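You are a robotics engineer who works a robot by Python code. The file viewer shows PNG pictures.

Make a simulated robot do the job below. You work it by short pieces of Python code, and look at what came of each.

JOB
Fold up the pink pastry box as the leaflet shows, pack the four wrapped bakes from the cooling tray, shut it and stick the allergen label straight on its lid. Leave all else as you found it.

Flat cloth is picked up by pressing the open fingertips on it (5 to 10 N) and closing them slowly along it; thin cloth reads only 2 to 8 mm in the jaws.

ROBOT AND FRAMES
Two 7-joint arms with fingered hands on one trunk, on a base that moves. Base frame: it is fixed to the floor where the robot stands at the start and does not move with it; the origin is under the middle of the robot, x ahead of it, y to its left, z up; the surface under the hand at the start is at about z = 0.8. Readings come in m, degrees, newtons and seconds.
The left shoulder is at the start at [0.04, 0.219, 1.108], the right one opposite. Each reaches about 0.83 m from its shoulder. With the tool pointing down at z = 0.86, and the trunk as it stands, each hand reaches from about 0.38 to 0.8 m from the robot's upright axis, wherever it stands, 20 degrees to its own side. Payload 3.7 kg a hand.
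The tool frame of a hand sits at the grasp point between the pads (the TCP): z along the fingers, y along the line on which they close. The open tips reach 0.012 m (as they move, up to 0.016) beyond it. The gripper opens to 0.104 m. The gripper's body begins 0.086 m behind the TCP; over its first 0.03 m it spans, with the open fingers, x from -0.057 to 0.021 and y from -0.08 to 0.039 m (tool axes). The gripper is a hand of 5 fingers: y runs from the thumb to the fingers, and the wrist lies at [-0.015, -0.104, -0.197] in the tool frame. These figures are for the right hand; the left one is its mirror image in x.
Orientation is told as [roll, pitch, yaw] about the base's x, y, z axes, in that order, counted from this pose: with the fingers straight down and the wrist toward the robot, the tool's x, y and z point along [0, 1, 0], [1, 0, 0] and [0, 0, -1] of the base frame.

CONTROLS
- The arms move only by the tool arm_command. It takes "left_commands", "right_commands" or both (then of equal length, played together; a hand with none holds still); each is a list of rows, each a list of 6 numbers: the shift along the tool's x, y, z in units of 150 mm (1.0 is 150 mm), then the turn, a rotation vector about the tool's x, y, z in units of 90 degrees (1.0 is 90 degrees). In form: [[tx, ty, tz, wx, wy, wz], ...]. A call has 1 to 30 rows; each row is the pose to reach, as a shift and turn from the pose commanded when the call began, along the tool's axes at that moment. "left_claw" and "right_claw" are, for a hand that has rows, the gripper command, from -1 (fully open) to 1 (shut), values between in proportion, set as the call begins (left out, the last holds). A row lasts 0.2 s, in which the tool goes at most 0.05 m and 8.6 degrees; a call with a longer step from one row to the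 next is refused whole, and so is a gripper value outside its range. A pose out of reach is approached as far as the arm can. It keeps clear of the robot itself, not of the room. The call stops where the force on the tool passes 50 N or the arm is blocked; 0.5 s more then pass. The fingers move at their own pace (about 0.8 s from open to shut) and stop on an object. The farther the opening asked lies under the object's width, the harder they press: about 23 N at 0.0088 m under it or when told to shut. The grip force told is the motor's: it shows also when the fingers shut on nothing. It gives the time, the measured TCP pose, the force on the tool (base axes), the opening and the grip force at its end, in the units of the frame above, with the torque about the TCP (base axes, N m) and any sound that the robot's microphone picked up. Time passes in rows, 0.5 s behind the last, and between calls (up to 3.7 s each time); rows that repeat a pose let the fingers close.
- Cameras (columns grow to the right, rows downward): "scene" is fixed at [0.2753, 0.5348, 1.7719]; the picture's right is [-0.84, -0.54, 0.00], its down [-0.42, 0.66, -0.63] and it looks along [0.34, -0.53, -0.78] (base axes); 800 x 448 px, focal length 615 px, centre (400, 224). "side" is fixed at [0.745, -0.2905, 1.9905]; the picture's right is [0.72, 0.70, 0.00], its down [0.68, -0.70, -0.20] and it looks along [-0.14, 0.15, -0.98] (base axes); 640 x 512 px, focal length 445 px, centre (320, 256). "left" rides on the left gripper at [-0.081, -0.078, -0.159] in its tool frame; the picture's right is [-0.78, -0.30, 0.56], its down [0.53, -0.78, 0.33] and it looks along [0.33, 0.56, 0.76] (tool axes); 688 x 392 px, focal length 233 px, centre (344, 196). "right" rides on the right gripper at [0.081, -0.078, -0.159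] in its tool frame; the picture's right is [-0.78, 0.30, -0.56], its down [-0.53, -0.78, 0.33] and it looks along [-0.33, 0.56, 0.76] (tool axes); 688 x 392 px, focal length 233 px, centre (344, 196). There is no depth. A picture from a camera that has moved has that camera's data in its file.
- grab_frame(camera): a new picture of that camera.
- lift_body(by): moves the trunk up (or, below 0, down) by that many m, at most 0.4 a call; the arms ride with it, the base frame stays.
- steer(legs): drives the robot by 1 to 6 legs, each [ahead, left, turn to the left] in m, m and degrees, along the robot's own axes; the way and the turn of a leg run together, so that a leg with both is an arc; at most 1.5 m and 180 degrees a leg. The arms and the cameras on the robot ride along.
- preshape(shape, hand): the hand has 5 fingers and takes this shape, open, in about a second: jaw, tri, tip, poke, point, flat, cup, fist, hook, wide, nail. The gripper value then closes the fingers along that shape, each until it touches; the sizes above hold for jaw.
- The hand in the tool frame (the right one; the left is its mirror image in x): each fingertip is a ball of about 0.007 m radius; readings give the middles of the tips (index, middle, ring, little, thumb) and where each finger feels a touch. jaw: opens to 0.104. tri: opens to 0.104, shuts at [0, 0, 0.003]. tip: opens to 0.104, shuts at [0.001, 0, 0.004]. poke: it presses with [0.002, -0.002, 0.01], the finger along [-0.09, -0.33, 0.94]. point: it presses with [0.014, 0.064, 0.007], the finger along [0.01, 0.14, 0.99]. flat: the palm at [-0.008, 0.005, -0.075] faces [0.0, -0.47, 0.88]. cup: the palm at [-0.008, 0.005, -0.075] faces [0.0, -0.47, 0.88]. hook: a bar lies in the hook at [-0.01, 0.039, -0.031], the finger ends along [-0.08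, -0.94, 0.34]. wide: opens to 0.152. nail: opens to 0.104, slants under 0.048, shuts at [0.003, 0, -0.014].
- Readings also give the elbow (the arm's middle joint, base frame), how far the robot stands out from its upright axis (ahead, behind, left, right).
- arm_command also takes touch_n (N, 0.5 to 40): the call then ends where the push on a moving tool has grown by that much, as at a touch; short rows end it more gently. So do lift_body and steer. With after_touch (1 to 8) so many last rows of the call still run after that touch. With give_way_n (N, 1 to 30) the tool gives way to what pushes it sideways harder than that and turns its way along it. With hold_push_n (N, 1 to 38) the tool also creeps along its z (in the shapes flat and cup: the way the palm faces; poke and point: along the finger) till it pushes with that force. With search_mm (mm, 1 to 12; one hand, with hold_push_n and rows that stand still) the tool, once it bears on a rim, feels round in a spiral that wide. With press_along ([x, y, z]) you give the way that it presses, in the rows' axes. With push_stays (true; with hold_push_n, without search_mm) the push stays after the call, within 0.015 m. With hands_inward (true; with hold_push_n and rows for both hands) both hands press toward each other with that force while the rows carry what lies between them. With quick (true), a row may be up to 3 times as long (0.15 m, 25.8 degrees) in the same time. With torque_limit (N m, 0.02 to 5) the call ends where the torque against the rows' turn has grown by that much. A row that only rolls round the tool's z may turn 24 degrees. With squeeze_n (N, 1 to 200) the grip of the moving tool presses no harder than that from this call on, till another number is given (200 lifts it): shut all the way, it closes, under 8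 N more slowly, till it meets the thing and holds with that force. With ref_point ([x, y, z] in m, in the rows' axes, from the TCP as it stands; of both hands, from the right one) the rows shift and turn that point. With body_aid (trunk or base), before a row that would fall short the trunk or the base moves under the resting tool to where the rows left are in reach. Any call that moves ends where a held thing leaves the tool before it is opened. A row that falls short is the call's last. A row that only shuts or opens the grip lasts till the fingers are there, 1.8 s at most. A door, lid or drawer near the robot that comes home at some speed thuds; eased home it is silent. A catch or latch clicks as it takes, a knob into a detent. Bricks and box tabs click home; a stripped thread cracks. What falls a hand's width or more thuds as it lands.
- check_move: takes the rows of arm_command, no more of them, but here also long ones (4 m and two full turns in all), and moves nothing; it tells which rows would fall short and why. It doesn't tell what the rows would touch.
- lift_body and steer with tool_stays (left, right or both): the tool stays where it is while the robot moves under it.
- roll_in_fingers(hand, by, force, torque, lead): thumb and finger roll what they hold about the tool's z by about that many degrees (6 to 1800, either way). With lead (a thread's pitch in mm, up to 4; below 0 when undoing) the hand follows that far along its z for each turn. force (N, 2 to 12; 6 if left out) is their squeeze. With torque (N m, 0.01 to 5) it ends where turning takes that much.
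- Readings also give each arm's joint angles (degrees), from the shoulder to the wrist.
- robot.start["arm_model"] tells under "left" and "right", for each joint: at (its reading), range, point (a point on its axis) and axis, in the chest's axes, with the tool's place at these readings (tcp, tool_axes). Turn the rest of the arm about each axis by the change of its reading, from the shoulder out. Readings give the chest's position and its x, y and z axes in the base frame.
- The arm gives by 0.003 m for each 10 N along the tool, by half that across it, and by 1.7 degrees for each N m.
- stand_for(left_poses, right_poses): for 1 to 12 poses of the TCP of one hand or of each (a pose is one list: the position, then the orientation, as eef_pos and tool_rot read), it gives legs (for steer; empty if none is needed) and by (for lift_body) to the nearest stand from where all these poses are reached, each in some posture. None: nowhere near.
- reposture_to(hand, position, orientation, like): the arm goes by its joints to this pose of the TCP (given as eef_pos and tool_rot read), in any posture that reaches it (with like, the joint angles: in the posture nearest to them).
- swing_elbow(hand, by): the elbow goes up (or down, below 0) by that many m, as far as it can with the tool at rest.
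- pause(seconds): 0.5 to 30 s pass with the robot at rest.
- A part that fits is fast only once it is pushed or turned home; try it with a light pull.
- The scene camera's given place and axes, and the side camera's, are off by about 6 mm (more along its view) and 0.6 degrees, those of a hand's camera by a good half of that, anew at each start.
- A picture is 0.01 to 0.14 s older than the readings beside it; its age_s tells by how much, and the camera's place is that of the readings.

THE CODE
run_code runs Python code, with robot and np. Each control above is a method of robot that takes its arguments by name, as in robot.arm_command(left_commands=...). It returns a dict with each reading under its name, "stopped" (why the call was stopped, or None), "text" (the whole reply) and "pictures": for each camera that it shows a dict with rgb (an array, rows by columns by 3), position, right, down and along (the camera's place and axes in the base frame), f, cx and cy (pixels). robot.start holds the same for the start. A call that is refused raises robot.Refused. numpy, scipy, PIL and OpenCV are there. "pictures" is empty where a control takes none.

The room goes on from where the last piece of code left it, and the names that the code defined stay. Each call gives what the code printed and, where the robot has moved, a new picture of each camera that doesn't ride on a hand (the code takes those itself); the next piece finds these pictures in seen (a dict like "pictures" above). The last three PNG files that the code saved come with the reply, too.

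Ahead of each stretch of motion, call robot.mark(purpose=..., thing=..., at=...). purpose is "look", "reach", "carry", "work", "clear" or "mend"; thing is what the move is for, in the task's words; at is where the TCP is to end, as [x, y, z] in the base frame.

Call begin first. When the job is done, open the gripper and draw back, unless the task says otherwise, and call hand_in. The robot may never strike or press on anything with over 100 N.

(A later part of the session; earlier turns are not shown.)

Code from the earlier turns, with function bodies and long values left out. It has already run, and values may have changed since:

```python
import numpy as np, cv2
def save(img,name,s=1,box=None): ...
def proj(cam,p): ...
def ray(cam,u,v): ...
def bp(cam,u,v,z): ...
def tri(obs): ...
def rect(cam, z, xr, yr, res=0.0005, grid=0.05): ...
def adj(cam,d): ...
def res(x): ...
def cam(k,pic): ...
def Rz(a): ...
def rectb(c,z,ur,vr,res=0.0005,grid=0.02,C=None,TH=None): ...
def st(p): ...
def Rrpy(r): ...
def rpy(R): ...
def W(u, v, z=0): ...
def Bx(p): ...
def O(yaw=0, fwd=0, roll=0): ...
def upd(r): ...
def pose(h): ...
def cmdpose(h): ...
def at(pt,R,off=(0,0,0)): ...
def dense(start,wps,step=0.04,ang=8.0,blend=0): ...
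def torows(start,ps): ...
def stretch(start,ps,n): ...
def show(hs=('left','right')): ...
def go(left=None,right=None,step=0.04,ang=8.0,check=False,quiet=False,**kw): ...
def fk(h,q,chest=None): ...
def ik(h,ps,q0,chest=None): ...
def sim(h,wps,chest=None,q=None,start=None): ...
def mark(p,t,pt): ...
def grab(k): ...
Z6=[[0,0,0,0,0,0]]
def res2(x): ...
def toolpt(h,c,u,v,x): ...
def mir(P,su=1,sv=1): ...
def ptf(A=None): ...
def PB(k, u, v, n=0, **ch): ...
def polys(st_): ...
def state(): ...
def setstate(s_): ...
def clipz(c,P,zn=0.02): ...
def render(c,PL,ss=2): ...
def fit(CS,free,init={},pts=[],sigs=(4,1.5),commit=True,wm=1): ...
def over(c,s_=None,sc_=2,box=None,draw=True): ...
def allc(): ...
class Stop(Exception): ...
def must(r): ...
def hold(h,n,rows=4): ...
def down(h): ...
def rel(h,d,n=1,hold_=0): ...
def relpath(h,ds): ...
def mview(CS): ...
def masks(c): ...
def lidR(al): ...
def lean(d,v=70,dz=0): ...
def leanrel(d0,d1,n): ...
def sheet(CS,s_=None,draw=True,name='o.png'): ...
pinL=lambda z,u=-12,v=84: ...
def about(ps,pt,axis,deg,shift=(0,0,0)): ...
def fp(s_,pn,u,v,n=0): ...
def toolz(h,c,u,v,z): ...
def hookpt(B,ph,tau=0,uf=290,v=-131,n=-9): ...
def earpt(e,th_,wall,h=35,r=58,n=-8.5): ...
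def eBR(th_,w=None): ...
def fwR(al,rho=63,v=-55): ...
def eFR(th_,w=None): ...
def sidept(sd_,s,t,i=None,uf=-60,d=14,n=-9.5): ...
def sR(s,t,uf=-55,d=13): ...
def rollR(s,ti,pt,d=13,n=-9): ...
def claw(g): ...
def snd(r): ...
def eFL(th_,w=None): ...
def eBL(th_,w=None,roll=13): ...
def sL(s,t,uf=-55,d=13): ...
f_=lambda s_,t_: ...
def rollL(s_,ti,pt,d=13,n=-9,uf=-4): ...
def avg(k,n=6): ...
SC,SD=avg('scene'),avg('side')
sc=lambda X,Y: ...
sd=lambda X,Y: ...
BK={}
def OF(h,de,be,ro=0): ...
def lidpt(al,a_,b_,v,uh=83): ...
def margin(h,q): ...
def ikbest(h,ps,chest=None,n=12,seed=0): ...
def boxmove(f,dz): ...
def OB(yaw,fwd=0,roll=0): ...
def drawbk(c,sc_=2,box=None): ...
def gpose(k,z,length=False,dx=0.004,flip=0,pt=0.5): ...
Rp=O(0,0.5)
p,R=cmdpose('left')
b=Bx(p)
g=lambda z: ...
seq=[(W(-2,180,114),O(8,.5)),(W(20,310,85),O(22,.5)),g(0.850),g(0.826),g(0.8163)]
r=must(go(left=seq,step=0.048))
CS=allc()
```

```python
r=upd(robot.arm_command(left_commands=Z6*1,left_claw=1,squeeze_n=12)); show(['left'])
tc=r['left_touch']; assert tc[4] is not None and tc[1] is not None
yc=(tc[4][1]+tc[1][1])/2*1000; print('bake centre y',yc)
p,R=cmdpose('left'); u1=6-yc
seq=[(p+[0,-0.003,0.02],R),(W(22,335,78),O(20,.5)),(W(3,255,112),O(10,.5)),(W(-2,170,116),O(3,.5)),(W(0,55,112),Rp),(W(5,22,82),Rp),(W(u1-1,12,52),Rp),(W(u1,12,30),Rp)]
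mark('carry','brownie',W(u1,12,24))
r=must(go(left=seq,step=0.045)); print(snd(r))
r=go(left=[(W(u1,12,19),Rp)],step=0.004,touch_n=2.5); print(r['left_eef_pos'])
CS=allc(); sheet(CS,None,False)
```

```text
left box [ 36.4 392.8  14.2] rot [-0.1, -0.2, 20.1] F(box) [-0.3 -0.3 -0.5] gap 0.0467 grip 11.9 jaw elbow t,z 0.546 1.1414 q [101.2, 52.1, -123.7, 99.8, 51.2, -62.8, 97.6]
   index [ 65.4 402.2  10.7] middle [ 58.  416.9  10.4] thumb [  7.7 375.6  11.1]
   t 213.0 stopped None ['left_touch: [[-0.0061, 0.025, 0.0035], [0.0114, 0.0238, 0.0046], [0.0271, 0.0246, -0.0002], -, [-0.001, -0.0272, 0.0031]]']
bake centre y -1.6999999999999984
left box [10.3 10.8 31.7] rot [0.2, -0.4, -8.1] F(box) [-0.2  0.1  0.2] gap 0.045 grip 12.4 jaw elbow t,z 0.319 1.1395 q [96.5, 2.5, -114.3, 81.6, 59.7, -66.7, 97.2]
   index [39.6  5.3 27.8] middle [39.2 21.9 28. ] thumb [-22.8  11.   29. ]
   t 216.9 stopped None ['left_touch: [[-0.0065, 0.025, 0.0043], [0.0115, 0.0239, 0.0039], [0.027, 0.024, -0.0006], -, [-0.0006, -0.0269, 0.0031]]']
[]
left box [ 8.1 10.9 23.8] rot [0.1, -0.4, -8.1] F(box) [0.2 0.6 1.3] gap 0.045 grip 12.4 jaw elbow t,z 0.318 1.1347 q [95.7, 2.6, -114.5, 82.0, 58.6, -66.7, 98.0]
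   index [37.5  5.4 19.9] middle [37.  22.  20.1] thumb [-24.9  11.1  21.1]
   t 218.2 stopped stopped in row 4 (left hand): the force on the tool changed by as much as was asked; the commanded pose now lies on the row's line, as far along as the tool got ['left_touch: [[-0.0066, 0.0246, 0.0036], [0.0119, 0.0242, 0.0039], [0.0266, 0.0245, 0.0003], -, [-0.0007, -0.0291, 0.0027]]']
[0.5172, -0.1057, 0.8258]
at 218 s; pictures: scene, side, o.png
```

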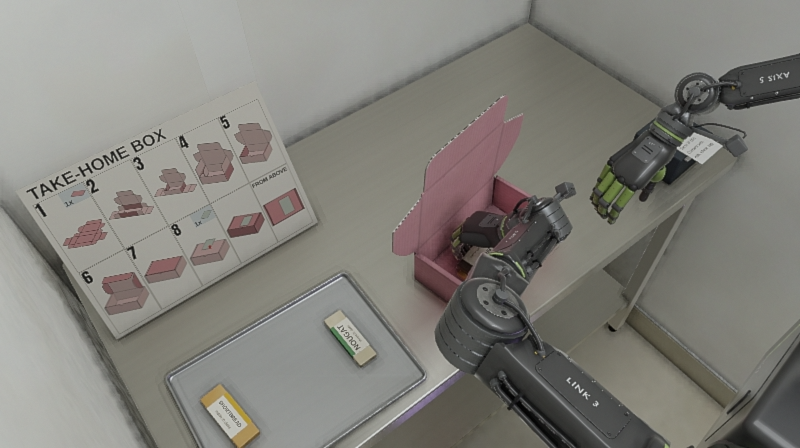

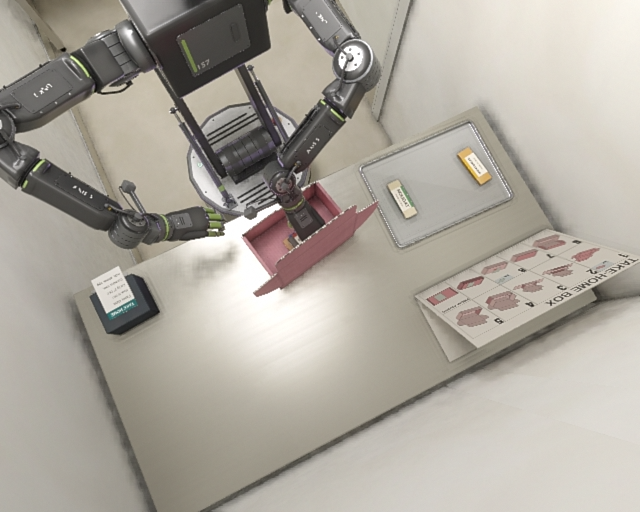

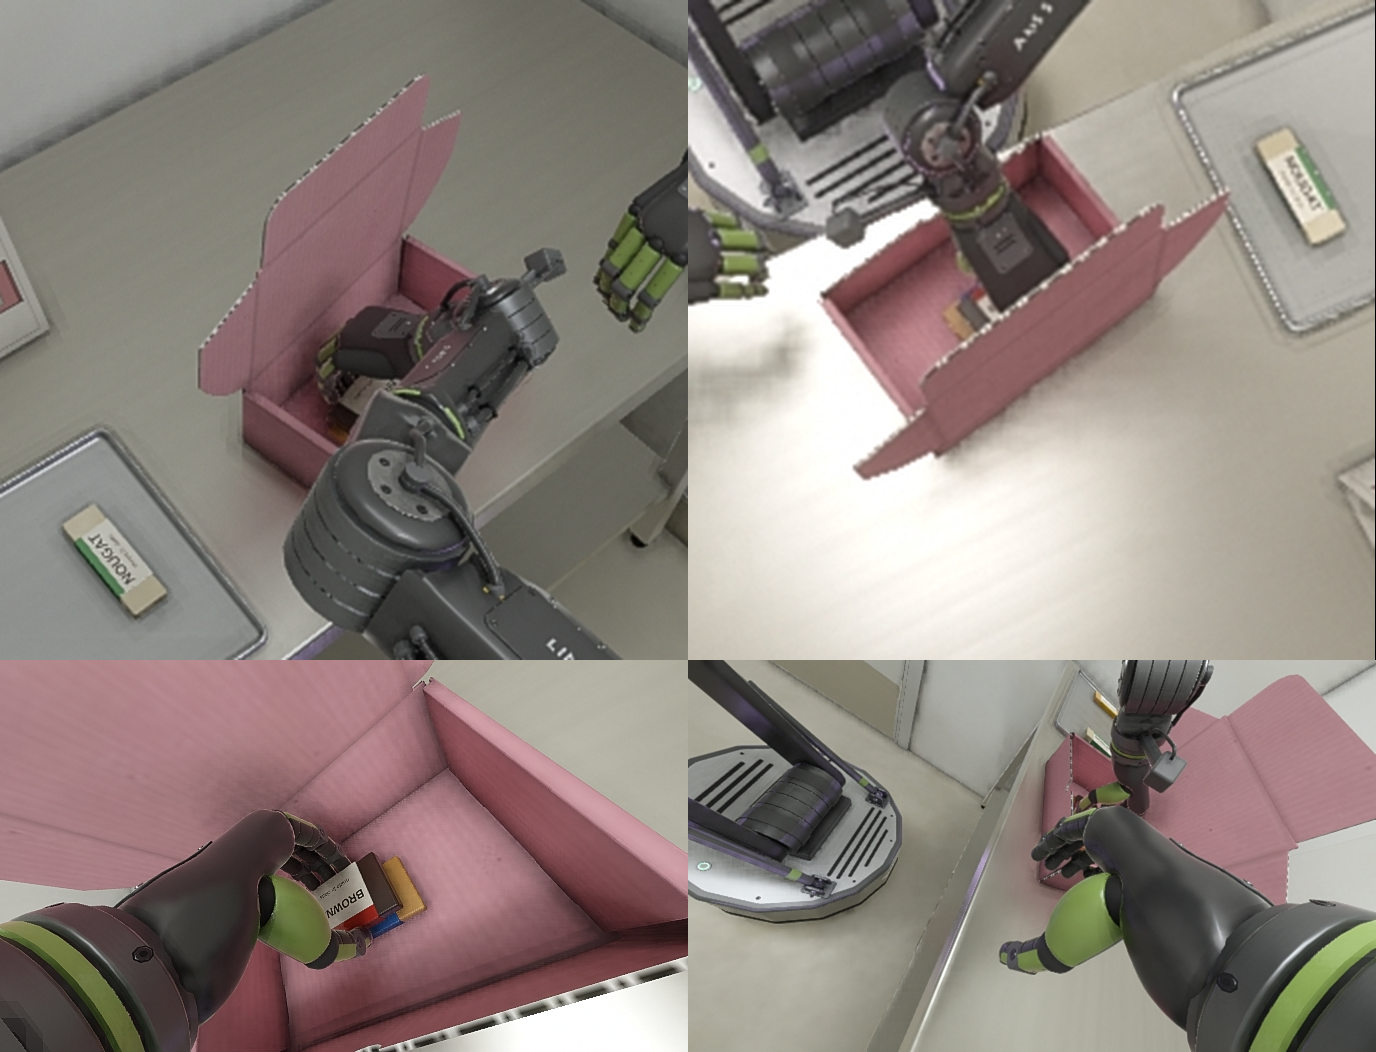

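```python
print('table left edge',[np.round(st(bp(SD,380+x/4,20+y/4,0.801)),3) for x,y in((388,345),(695,835))])
g=lambda z: gpose('SHORTBREAD',z,True,0.003)
seq2=[(W(-2,180,114),O(0,.5)),(W(40,380,95),O(-2,.5)),g(0.868)]
sim('left',seq2+[g(0.816)]); print(np.round(st(g(0.816)[0]),3))
p,R=cmdpose('left'); b=Bx(p)
mark('clear','brownie',W(2,30,112))
seq=[(W(b[0]-1,b[1],b[2]+0.5),R),(W(b[0]-2,b[1],b[2]+3),R),(W(5,14,58),Rp),(W(2,28,95),Rp),(W(-2,70,113),Rp)]
r=must(go(left=seq,left_claw=claw(65),step=0.048)); print(snd(r))
mark('reach','shortbread',g(0.816)[0])
r=must(go(left=seq2,step=0.048))
r=must(upd(robot.preshape(shape='wide',hand='left'))); print(r['left_fingertips'],r['left_finger_gap'],r['stands out'])
CS=allc(); save(drawbk(CS['left']),'a.png')
```

```text
table left edge [array([0.376, 0.711]), array([0.793, 0.718])]
left [ 110.   33. -115.  108.   63.  -66.   89.] err 0.0 elbow [0.37 0.37 1.2 ] t 0.47
left [ 111.   60. -122.  101.   67.  -49.   55.] err 0.0 elbow [0.3  0.49 1.17] t 0.57
left [  96.   55. -112.   60.   99.  -40.    4.] err 0.0 elbow [0.33 0.47 1.12] t 0.56
left [  89.   54. -112.   56.  101.  -34.    2.] err 0.0 elbow [0.33 0.47 1.1 ] t 0.55
[0.537 0.6  ]
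left box [ -2.   72.  112.3] rot [-0.2, -0.7, -8.0] F(box) [-0.5  0.7 -0.3] gap 0.0648 grip 0.0 jaw elbow t,z 0.388 1.1875 q [106.3, 15.6, -109.9, 96.9, 64.7, -71.5, 94.0]
   index [ 36.6  65.4 108.7] middle [ 37.7  83.2 109.1] thumb [-43.7  71.9 109.2]
   t 220.2 stopped None []
[]
left box [132.3 516.6  65. ] rot [-0.2, -0.6, -13.0] F(box) [0.  0.6 0.1] gap 0.0648 grip 0.2 jaw elbow t,z 0.559 1.1262 q [95.1, 55.5, -110.9, 59.5, 99.1, -39.6, 3.6]
   index [170.1 506.6  61.3] middle [172.8 524.2  61.8] thumb [ 90.6 520.1  62. ]
   t 223.7 stopped None []
[[-0.0067, 0.0822, -0.0133], [0.0119, 0.0784, -0.0099], [0.0277, 0.0778, -0.0126], [0.0453, 0.0733, -0.0324], [0.0012, -0.0814, -0.0135]] 0.1475 [0.724, 0.372, 0.54, 0.558]
at 225 s; pictures: scene, side, a.png
```

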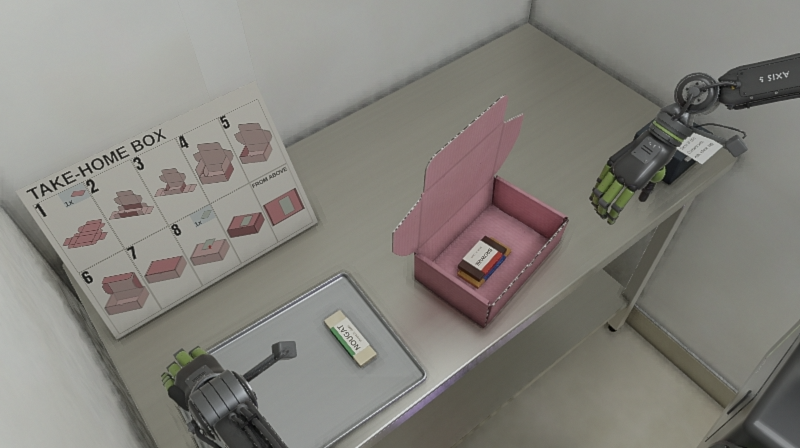

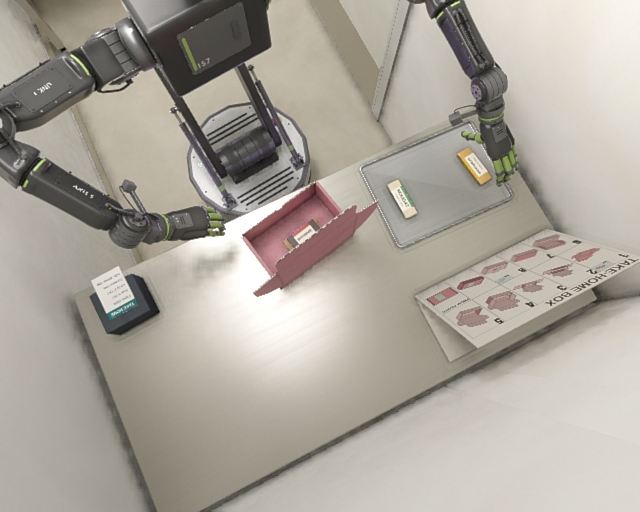

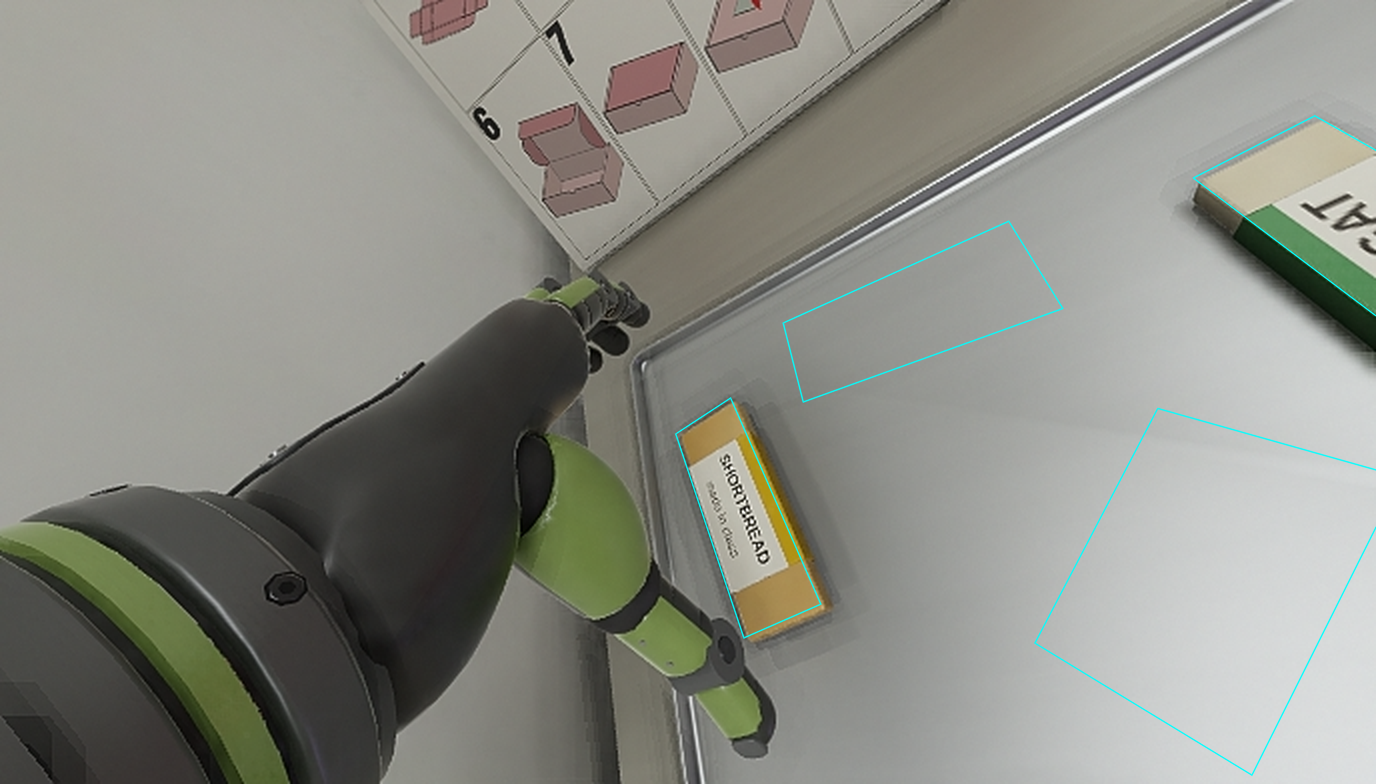

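```python
cw=lambda g_: 1-2*g_/152
r=must(go(left=[g(0.826)],left_claw=cw(126),step=0.022)); tp=np.array(r['left_fingertips']); print(tp,r['left_finger_gap'])
zt=0.8044+0.008+tp[[0,1,4],2].max(); print('TCP z at floor',zt)
r=go(left=[g(zt-0.004)],step=0.005,touch_n=3); print(r['left_eef_pos'],r.get('left_touch'))
save(drawbk(grab('left')),'a.png')
```

```text
left box [128.8 516.8  25.8] rot [0.0, -0.4, -13.0] F(box) [ 0.1 -0.5  0. ] gap 0.1266 grip 0.1 wide elbow t,z 0.554 1.116 q [91.3, 54.5, -113.2, 58.5, 100.5, -34.3, 3.4]
   index [197.1 505.1  30. ] middle [199.7 522.3  28. ] thumb [ 56.4 522.5  30.7]
   t 225.8 stopped None []
[[-0.006   0.0691 -0.0037]
 [ 0.0114  0.0702 -0.0017]
 [ 0.0279  0.0709 -0.0069]
 [ 0.0429  0.0674 -0.0269]
 [-0.0002 -0.0726 -0.0054]] 0.1266
TCP z at floor 0.8107
left box [130.5 520.1   6.2] rot [0.1, -0.5, -13.0] F(box) [-0.6  0.2  0.3] gap 0.1254 grip 0.0 wide elbow t,z 0.552 1.1054 q [87.9, 53.4, -111.6, 55.7, 101.8, -32.5, 1.1]
   index [199.9 508.8  11.1] middle [200.9 525.2   9.7] thumb [ 60.5 525.6  10.7]
   t 227.6 stopped stopped in row 5 (left hand): the force on the tool changed by as much as was asked; the commanded pose now lies on the row's line, as far along as the tool got ['left_touch: [-, [0.0078, 0.074, 0.0053], -, -, -]']
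[0.7116, 0.3805, 0.8082] [None, [0.0078, 0.074, 0.0053], None, None, None]
at 228 s; pictures: scene, side, a.png
```

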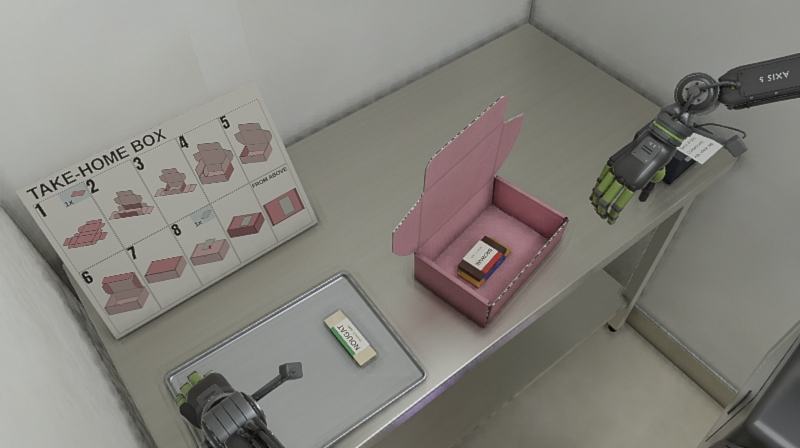

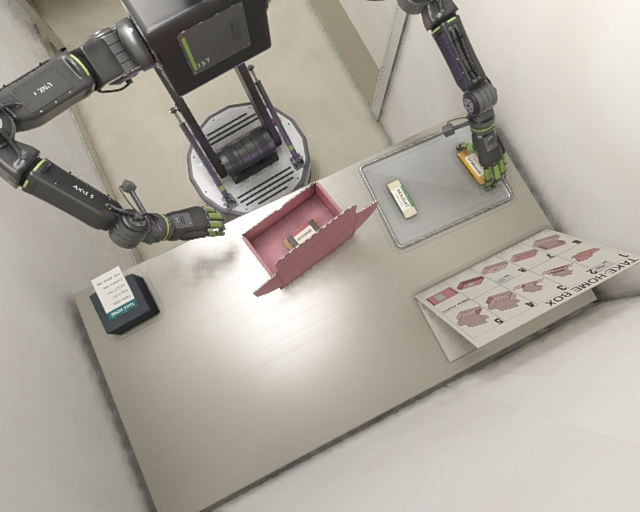

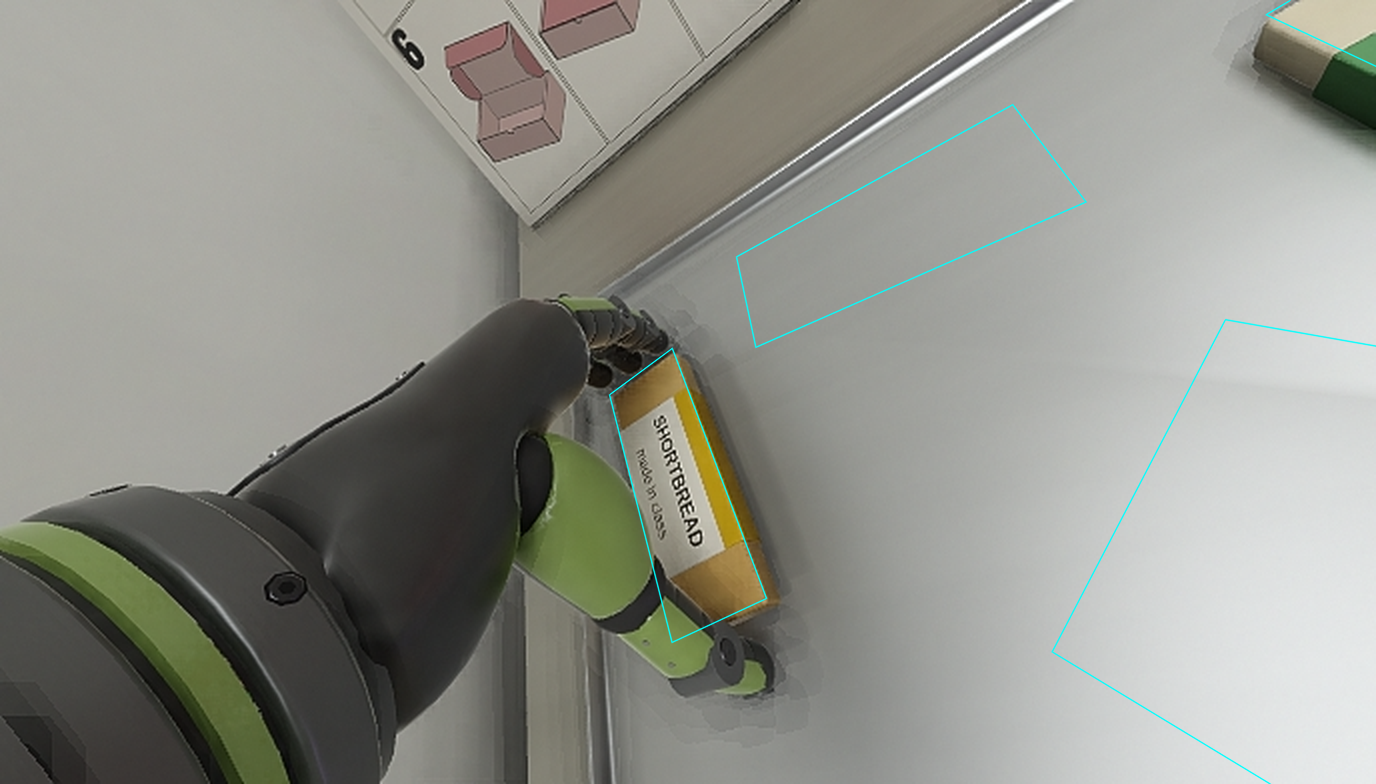

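```python
r=upd(robot.arm_command(left_commands=rel('left',(0,0,4.3),1,1),left_claw=1,squeeze_n=12)); show(['left']); print(r['left_eef_pos'],r['left_fingertips'])
save(drawbk(grab('left')),'a.png')
```

```text
left box [129.5 520.1  13. ] rot [0.0, -0.6, -13.0] F(box) [-0.3 -0.2  3.4] gap 0.1065 grip 0.2 wide elbow t,z 0.553 1.1004 q [88.6, 53.8, -111.5, 56.3, 101.5, -33.2, 1.3]
   index [189.1 509.7  11.8] middle [192.4 525.8  10.2] thumb [ 63.1 525.3  13. ]
   t 228.5 stopped None ['left_touch: [[-0.0071, 0.0521, -0.0027], [0.0089, 0.0646, 0.0109], -, -, [0.0006, -0.0586, -0.0033]]']
[0.7106, 0.3807, 0.815] [[-0.0055, 0.0602, 0.0018], [0.0109, 0.0622, 0.0035], [0.0275, 0.0607, 0.0008], [0.0424, 0.0542, -0.0174], [-0.0003, -0.0666, -0.0007]]
at 228 s; pictures: scene, side, a.png
```

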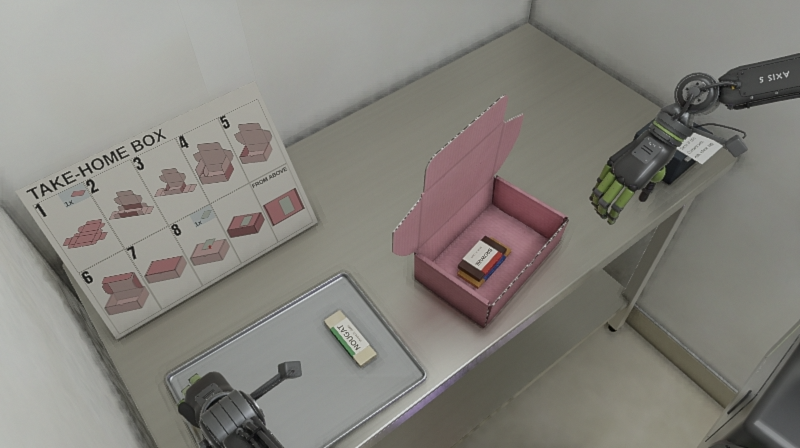

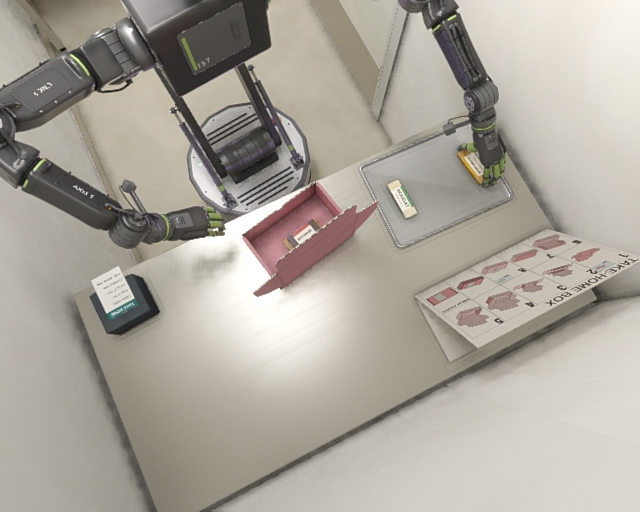

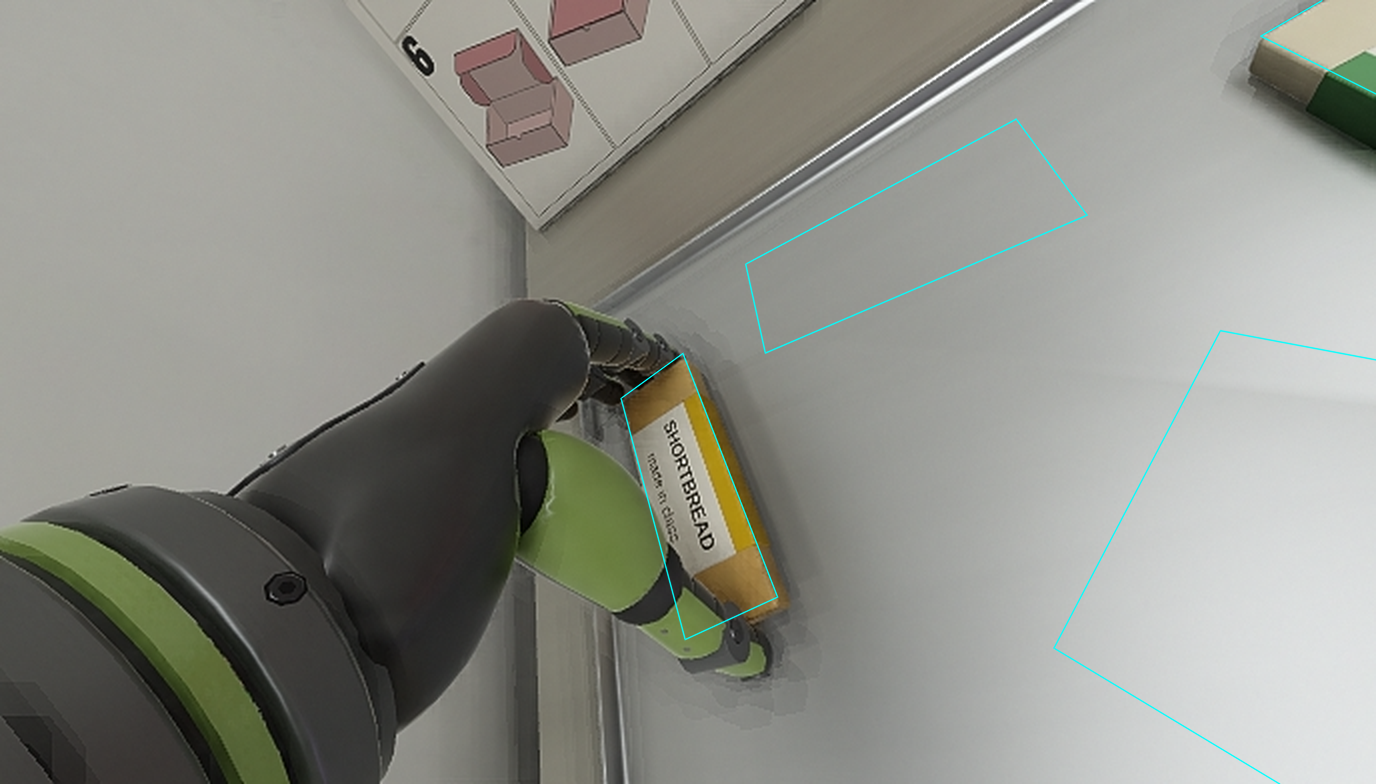

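```python
r=upd(robot.pause(seconds=0.5)); show(['left']); print(r['left_eef_pos'],r['left_fingertips'],r['left_mean force'])
save(drawbk(grab('left')),'a.png')
```

```text
left box [129.  520.7  12.3] rot [0.1, -0.6, -13.0] F(box) [-1.1  0.9  5.2] gap 0.1065 grip 12.0 wide elbow t,z 0.555 1.102 q [88.7, 53.9, -111.6, 56.4, 101.3, -33.1, 1.4]
   index [188.6 510.3  11.1] middle [189.4 526.8   9.1] thumb [ 65.2 525.7  12.1]
   t 229.0 stopped None ['left_touch: [[-0.0075, 0.0528, -0.0032], [0.0102, 0.0559, 0.0058], [0.0221, 0.0529, -0.0003], -, [-0.0004, -0.0572, -0.0037]]']
[0.7102, 0.3814, 0.8143] [[-0.0055, 0.0602, 0.0018], [0.011, 0.0596, 0.0038], [0.028, 0.0547, -0.0002], [0.0427, 0.0547, -0.0169], [-0.0003, -0.064, -0.0005]] [-0.02, 0.26, 2.84]
at 229 s; pictures: scene, side, a.png
```

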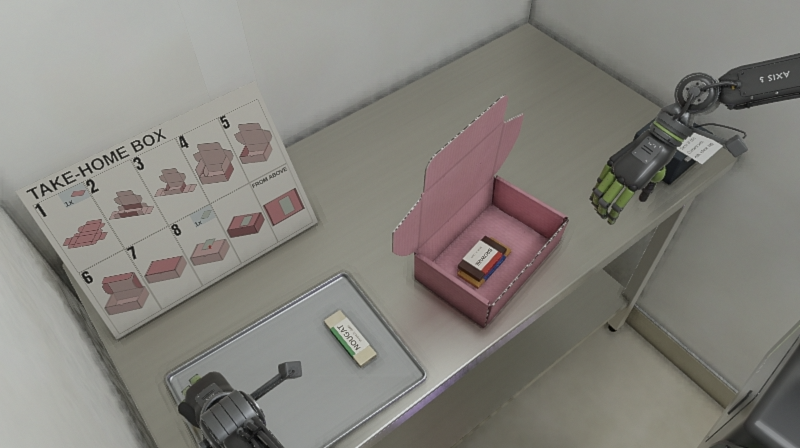

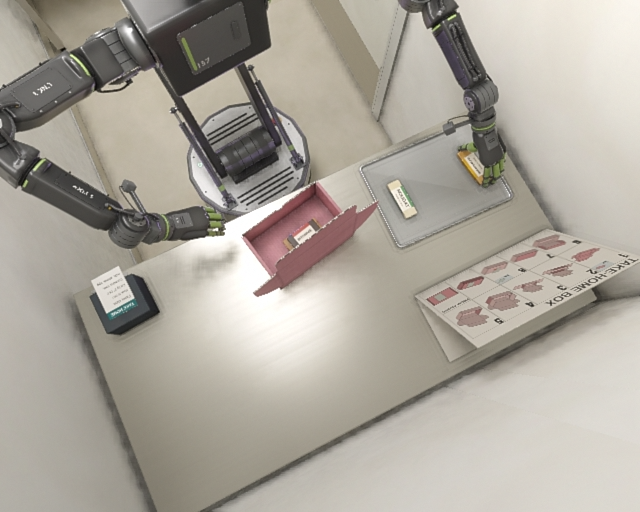

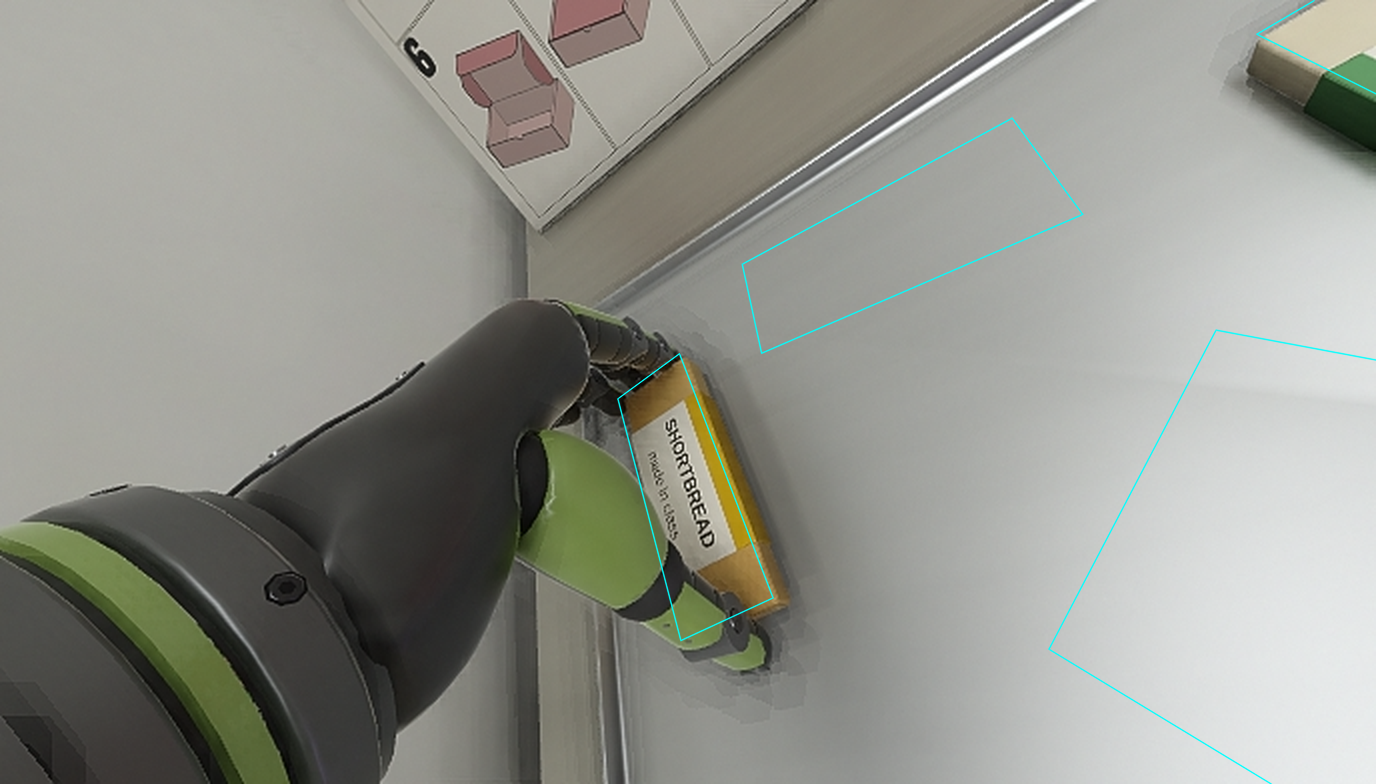

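```python
p,R=cmdpose('left'); Rq=O(-90,0.5)
mark('carry','shortbread',W(-48,-5,12))
r=must(go(left=[(p+[0,0,0.008],R),(p+[-0.002,-0.004,0.024],R)],step=0.02)); print(r['left_touch'])
assert r['left_finger_gap']>0.1 and r['left_touch'][4] is not None
seq=[(W(95,455,70),O(-15,.5)),(W(20,330,105),O(-42,.5)),(W(-25,200,114),O(-68,.5)),(W(-44,70,114),O(-88,.5)),(W(-47,10,102),Rq),(W(-48,-4,62),Rq),(W(-48,-5,20),Rq)]
sim('left',seq[::2])
r=must(go(left=seq,step=0.042)); print(snd(r))
r=go(left=[(W(-48,-5,7),Rq)],step=0.004,touch_n=2.5); print(r['left_eef_pos'])
CS=allc(); sheet(CS,None,False)
```

```text
left box [126.8 516.3  34.8] rot [0.1, -0.4, -12.9] F(box) [-0.3 -1.2 -0.3] gap 0.105 grip 11.8 wide elbow t,z 0.557 1.114 q [91.9, 55.2, -111.9, 59.6, 98.7, -35.8, 4.4]
   index [186.8 505.4  32.7] middle [187.7 522.4  30.8] thumb [ 65.  521.7  33.6]
   t 229.9 stopped None ['left_touch: [[-0.0054, 0.0555, -0.0031], [0.0115, 0.0552, 0.0035], [0.0214, 0.0543, -0.0007], -, [0.0003, -0.0545, -0.0026]]']
[[-0.0054, 0.0555, -0.0031], [0.0115, 0.0552, 0.0035], [0.0214, 0.0543, -0.0007], None, [0.0003, -0.0545, -0.0026]]
left [  98.   60. -112.   76.   93.  -39.    7.] err 0.0 elbow [0.31 0.49 1.13] t 0.57
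left [ 100.   48. -104.   99.  106.  -46.  -18.] err 0.0 elbow [0.35 0.44 1.15] t 0.54
left [ 93.  18. -98.  80. 112. -50. -30.] err 0.0 elbow [0.4  0.28 1.13] t 0.40
left [  85.   14. -101.   76.  109.  -43.  -33.] err 0.0 elbow [0.4  0.26 1.09] t 0.38
left box [-42.7  -6.5  25.9] rot [0.4, -1.5, -97.9] F(box) [-0.2  2.3 12.4] gap 0.1037 grip 11.4 wide elbow t,z 0.381 1.0941 q [86.9, 14.3, -103.0, 76.0, 111.3, -41.4, -34.3]
   index [-47.8 -63.1  24.2] middle [-31.3 -66.6  23.2] thumb [-43.1  53.9  23.4]
   t 234.4 stopped None ['left_touch: [[-0.0039, 0.0548, 0.0074], [0.0107, 0.0548, 0.0044], [0.0235, 0.0528, 0.0033], -, [0.0001, -0.0548, 0.0004]]']
[]
left box [-41.4  -7.   26.9] rot [0.5, -1.5, -97.9] F(box) [0.1 0.3 4.7] gap 0.1011 grip 11.9 wide elbow t,z 0.381 1.0941 q [86.9, 14.3, -102.5, 75.9, 110.9, -41.8, -34.3]
   index [-48.3 -59.7  23.9] middle [-30.  -68.3  24.3] thumb [-44.1  51.5  22.6]
   t 235.4 stopped stopped in row 2 (left hand): the force on the tool changed by as much as was asked; the commanded pose now lies on the row's line, as far along as the tool got ['left_touch: [[-0.004, 0.0531, 0.008], [0.0127, 0.0558, 0.0044], [0.024, 0.0534, 0.0031], -, [-0.0005, -0.0541, 0.001]]']
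[0.4656, -0.1163, 0.8289]
at 235 s; pictures: scene, side, o.png
```

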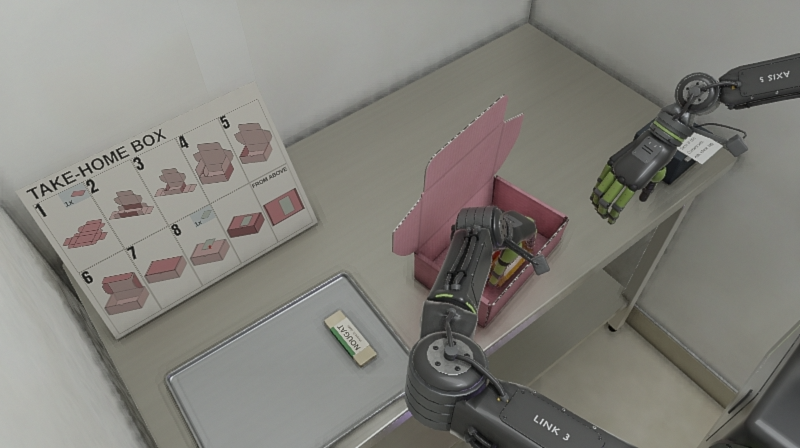

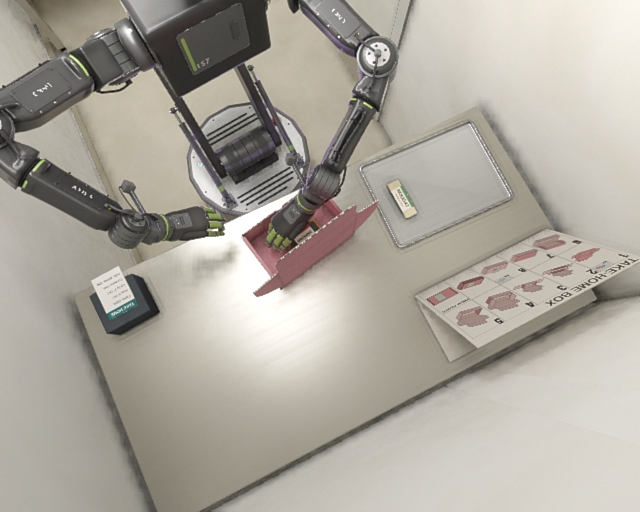

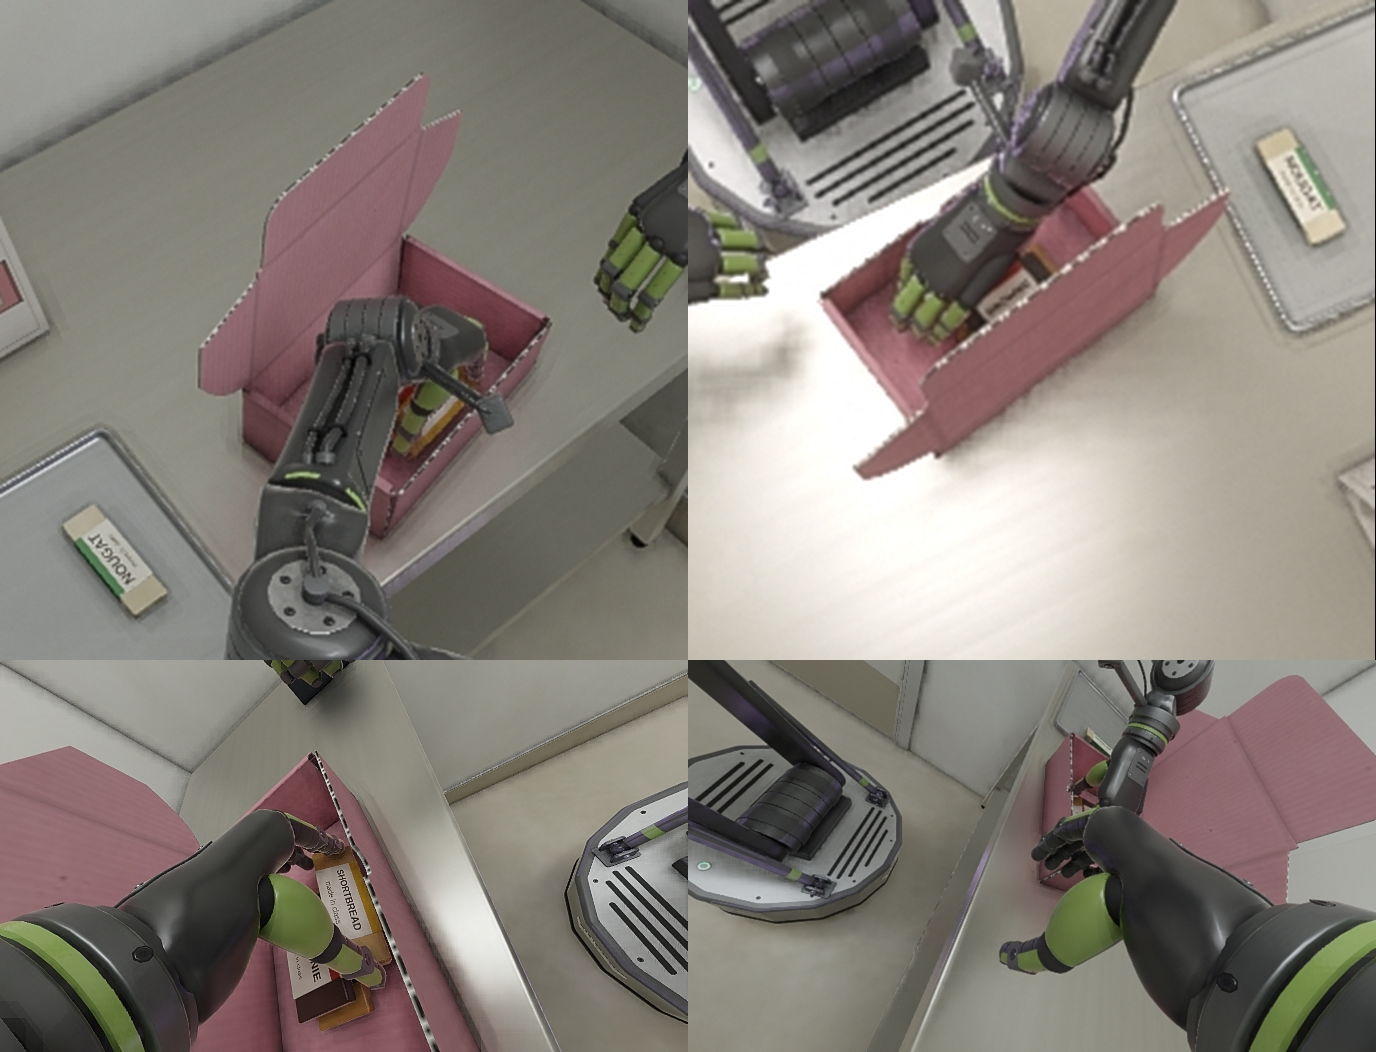

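```python
save(CS['left']['rgb'],'a.png',5,(250,150,450,392))
save(CS['scene']['rgb'],'b.png',8,(450,215,560,320))
```

```text
at 235 s; pictures: a.png, b.png
```

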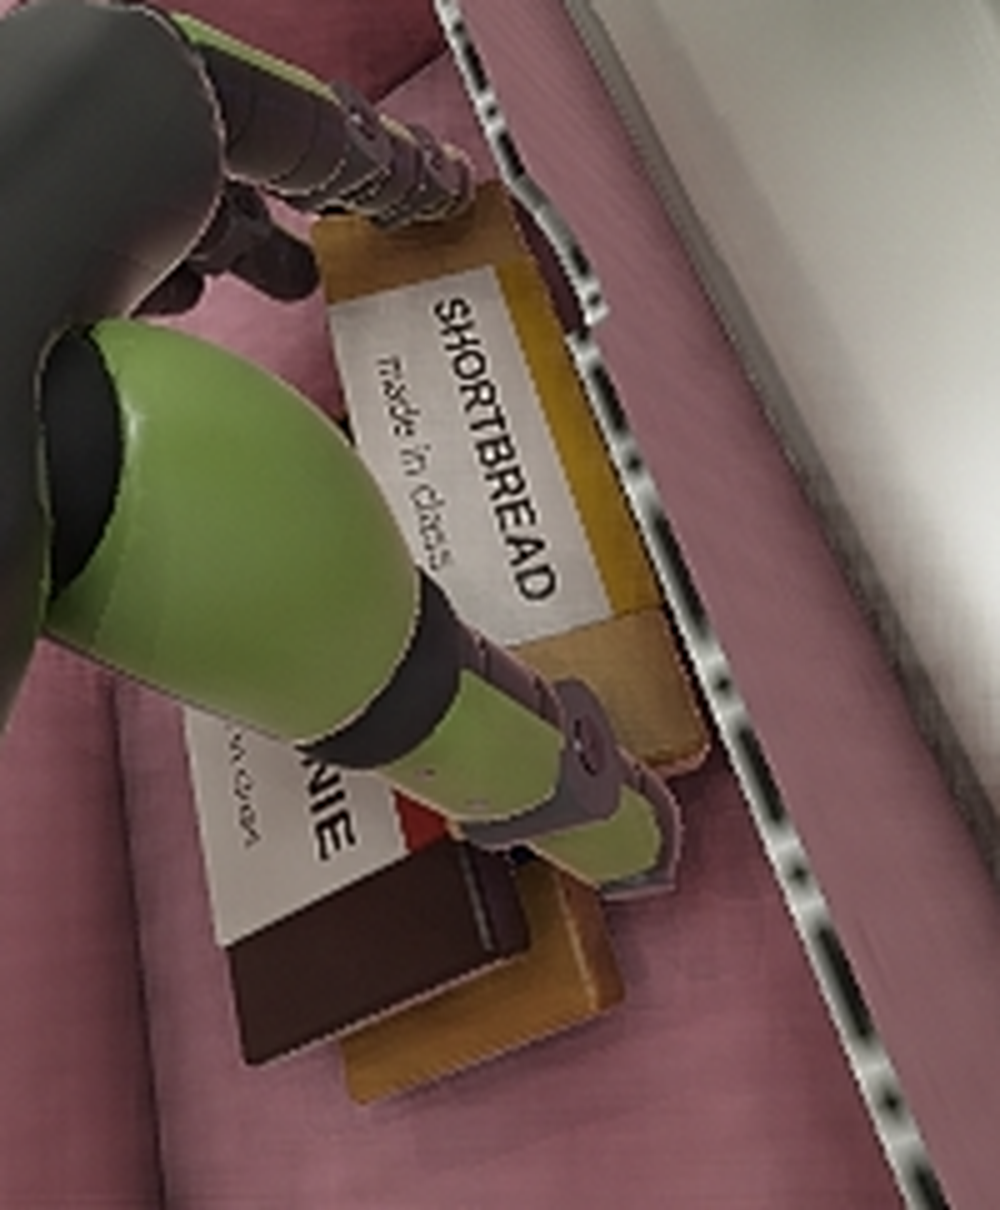

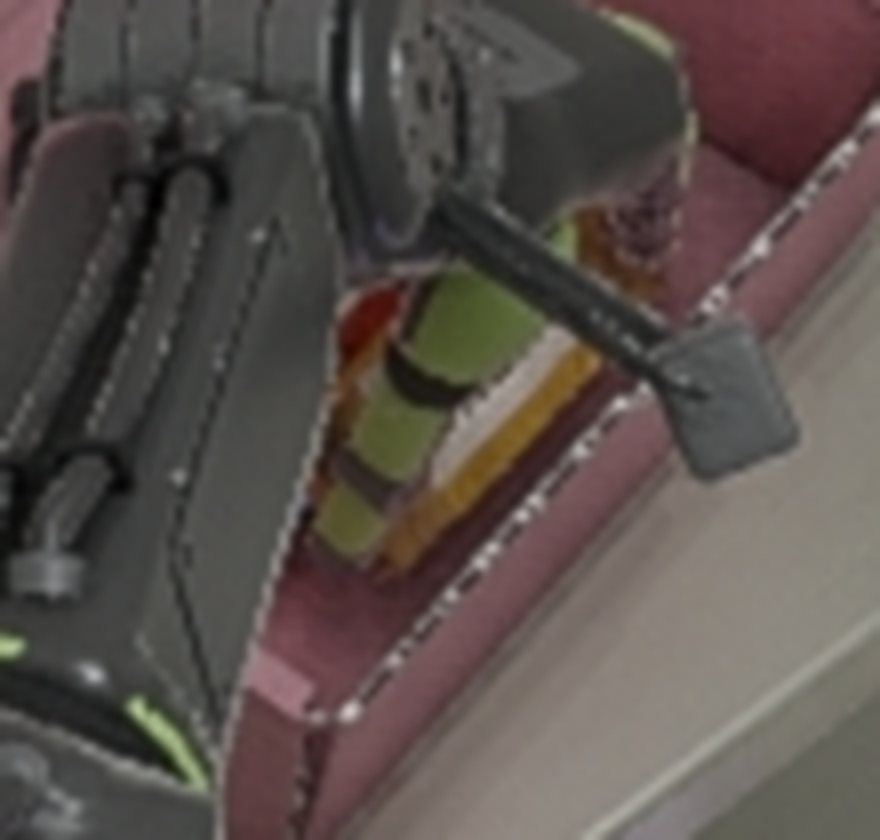

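```python
c=CS['left']; p,R=pose('left')
def onplane(c,u,v,p0,n):
    o=np.array(c['position']); d=ray(c,u,v); d=d[1] if isinstance(d,tuple) else d
    return o+d*((p0-o)@n)/(d@n)
for nm,(X,Y,y) in dict(farback=(313,222,.054),farfront=(503,183,.054),nearfront=(695,758,-.054)).items():
    q=onplane(c,250+(X+.5)/5-.5,150+(Y+.5)/5-.5,p+R@[0,y,0],R[:,1]); print(nm,np.round(Bx(q),1),np.round(R.T@(q-p)*1000,1))
for nm,(X,Y,z) in dict(brownie_near_front=(490,950,22.5),brownie_near_back=(245,1058,22.5),brittle_near_front=(597,1005,12.5)).items():
    print(nm,np.round(Bx(bp(c,250+(X+.5)/5-.5,150+(Y+.5)/5-.5,0.802+z/1000)),1))
for X,Y in((450,30),(620,440),(930,1190)): print('front wall top',np.round(Bx(bp(c,250+(X+.5)/5-.5,150+(Y+.5)/5-.5,0.802+0.079)),1))
```

```text
farback [-28.8 -60.7  36.6] [12.3 54.  -8.1]
farfront [-57.6 -61.5  12.7] [-16.7  54.   15.4]
nearfront [-58.5  46.9  24.9] [-16.8 -54.    0.4]
brownie_near_front [-17.8  58.3  22.5]
brownie_near_back [31.1 59.3 22.5]
brittle_near_front [-26.1  68.4  12.5]
front wall top [-85.3 -34.4  79. ]
front wall top [-86.3  26.8  79. ]
front wall top [-87.1  86.9  79. ]
at 235 s; pictures: none, as the robot has not moved
```

```python
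s=fit(CS,['x','y','th'],commit=False)
dB=Bx(np.array([s['x']/1000,s['y']/1000,0.802])); print('box offset',dB)
cb=np.array([0.004,0,0.0075]); p,R=pose('left'); print(Bx(p+R@cb))
R1=O(-90,0.5,-6); R2=O(-90,0.5,-12); R3=O(-90,.5,-7)
seq=[at(W(-44,-6,20),R1,cb),at(W(-52.5,-6,17),R2,cb)]
mark('mend','shortbread',at(W(-50,-6,9),R3,cb)[0])
r=must(go(left=seq,step=0.008)); p,R=pose('left'); print(Bx(p+R@cb))
CS=allc(); save(CS['left']['rgb'],'a.png',4,(250,150,450,392))
```

```text
{'x': 506.9, 'y': -115.1, 'th': -8.1}
box offset [-0.73130122  0.13998003  0.        ]
[-37.32294996  -7.15334524  19.43774972]
left box [-53.8  -6.   26.7] rot [-12.1, 0.0, -98.3] F(box) [1.9 0.3 3.2] gap 0.0976 grip 12.0 wide elbow t,z 0.362 1.0763 q [83.1, 11.1, -97.4, 65.4, 120.5, -54.8, -39.6]
   index [-62.3 -59.8  24.3] middle [-42.4 -67.7  20.2] thumb [-55.1  51.4  24.7]
   t 236.3 stopped None ['left_touch: [[-0.0038, 0.0544, 0.0085], [0.012, 0.0572, 0.0032], [0.0254, 0.0533, 0.0031], -, [0.0001, -0.0527, 0.0019]]']
[-51.42748676  -5.95656556  18.52815147]
at 236 s; pictures: scene, side, a.png
```

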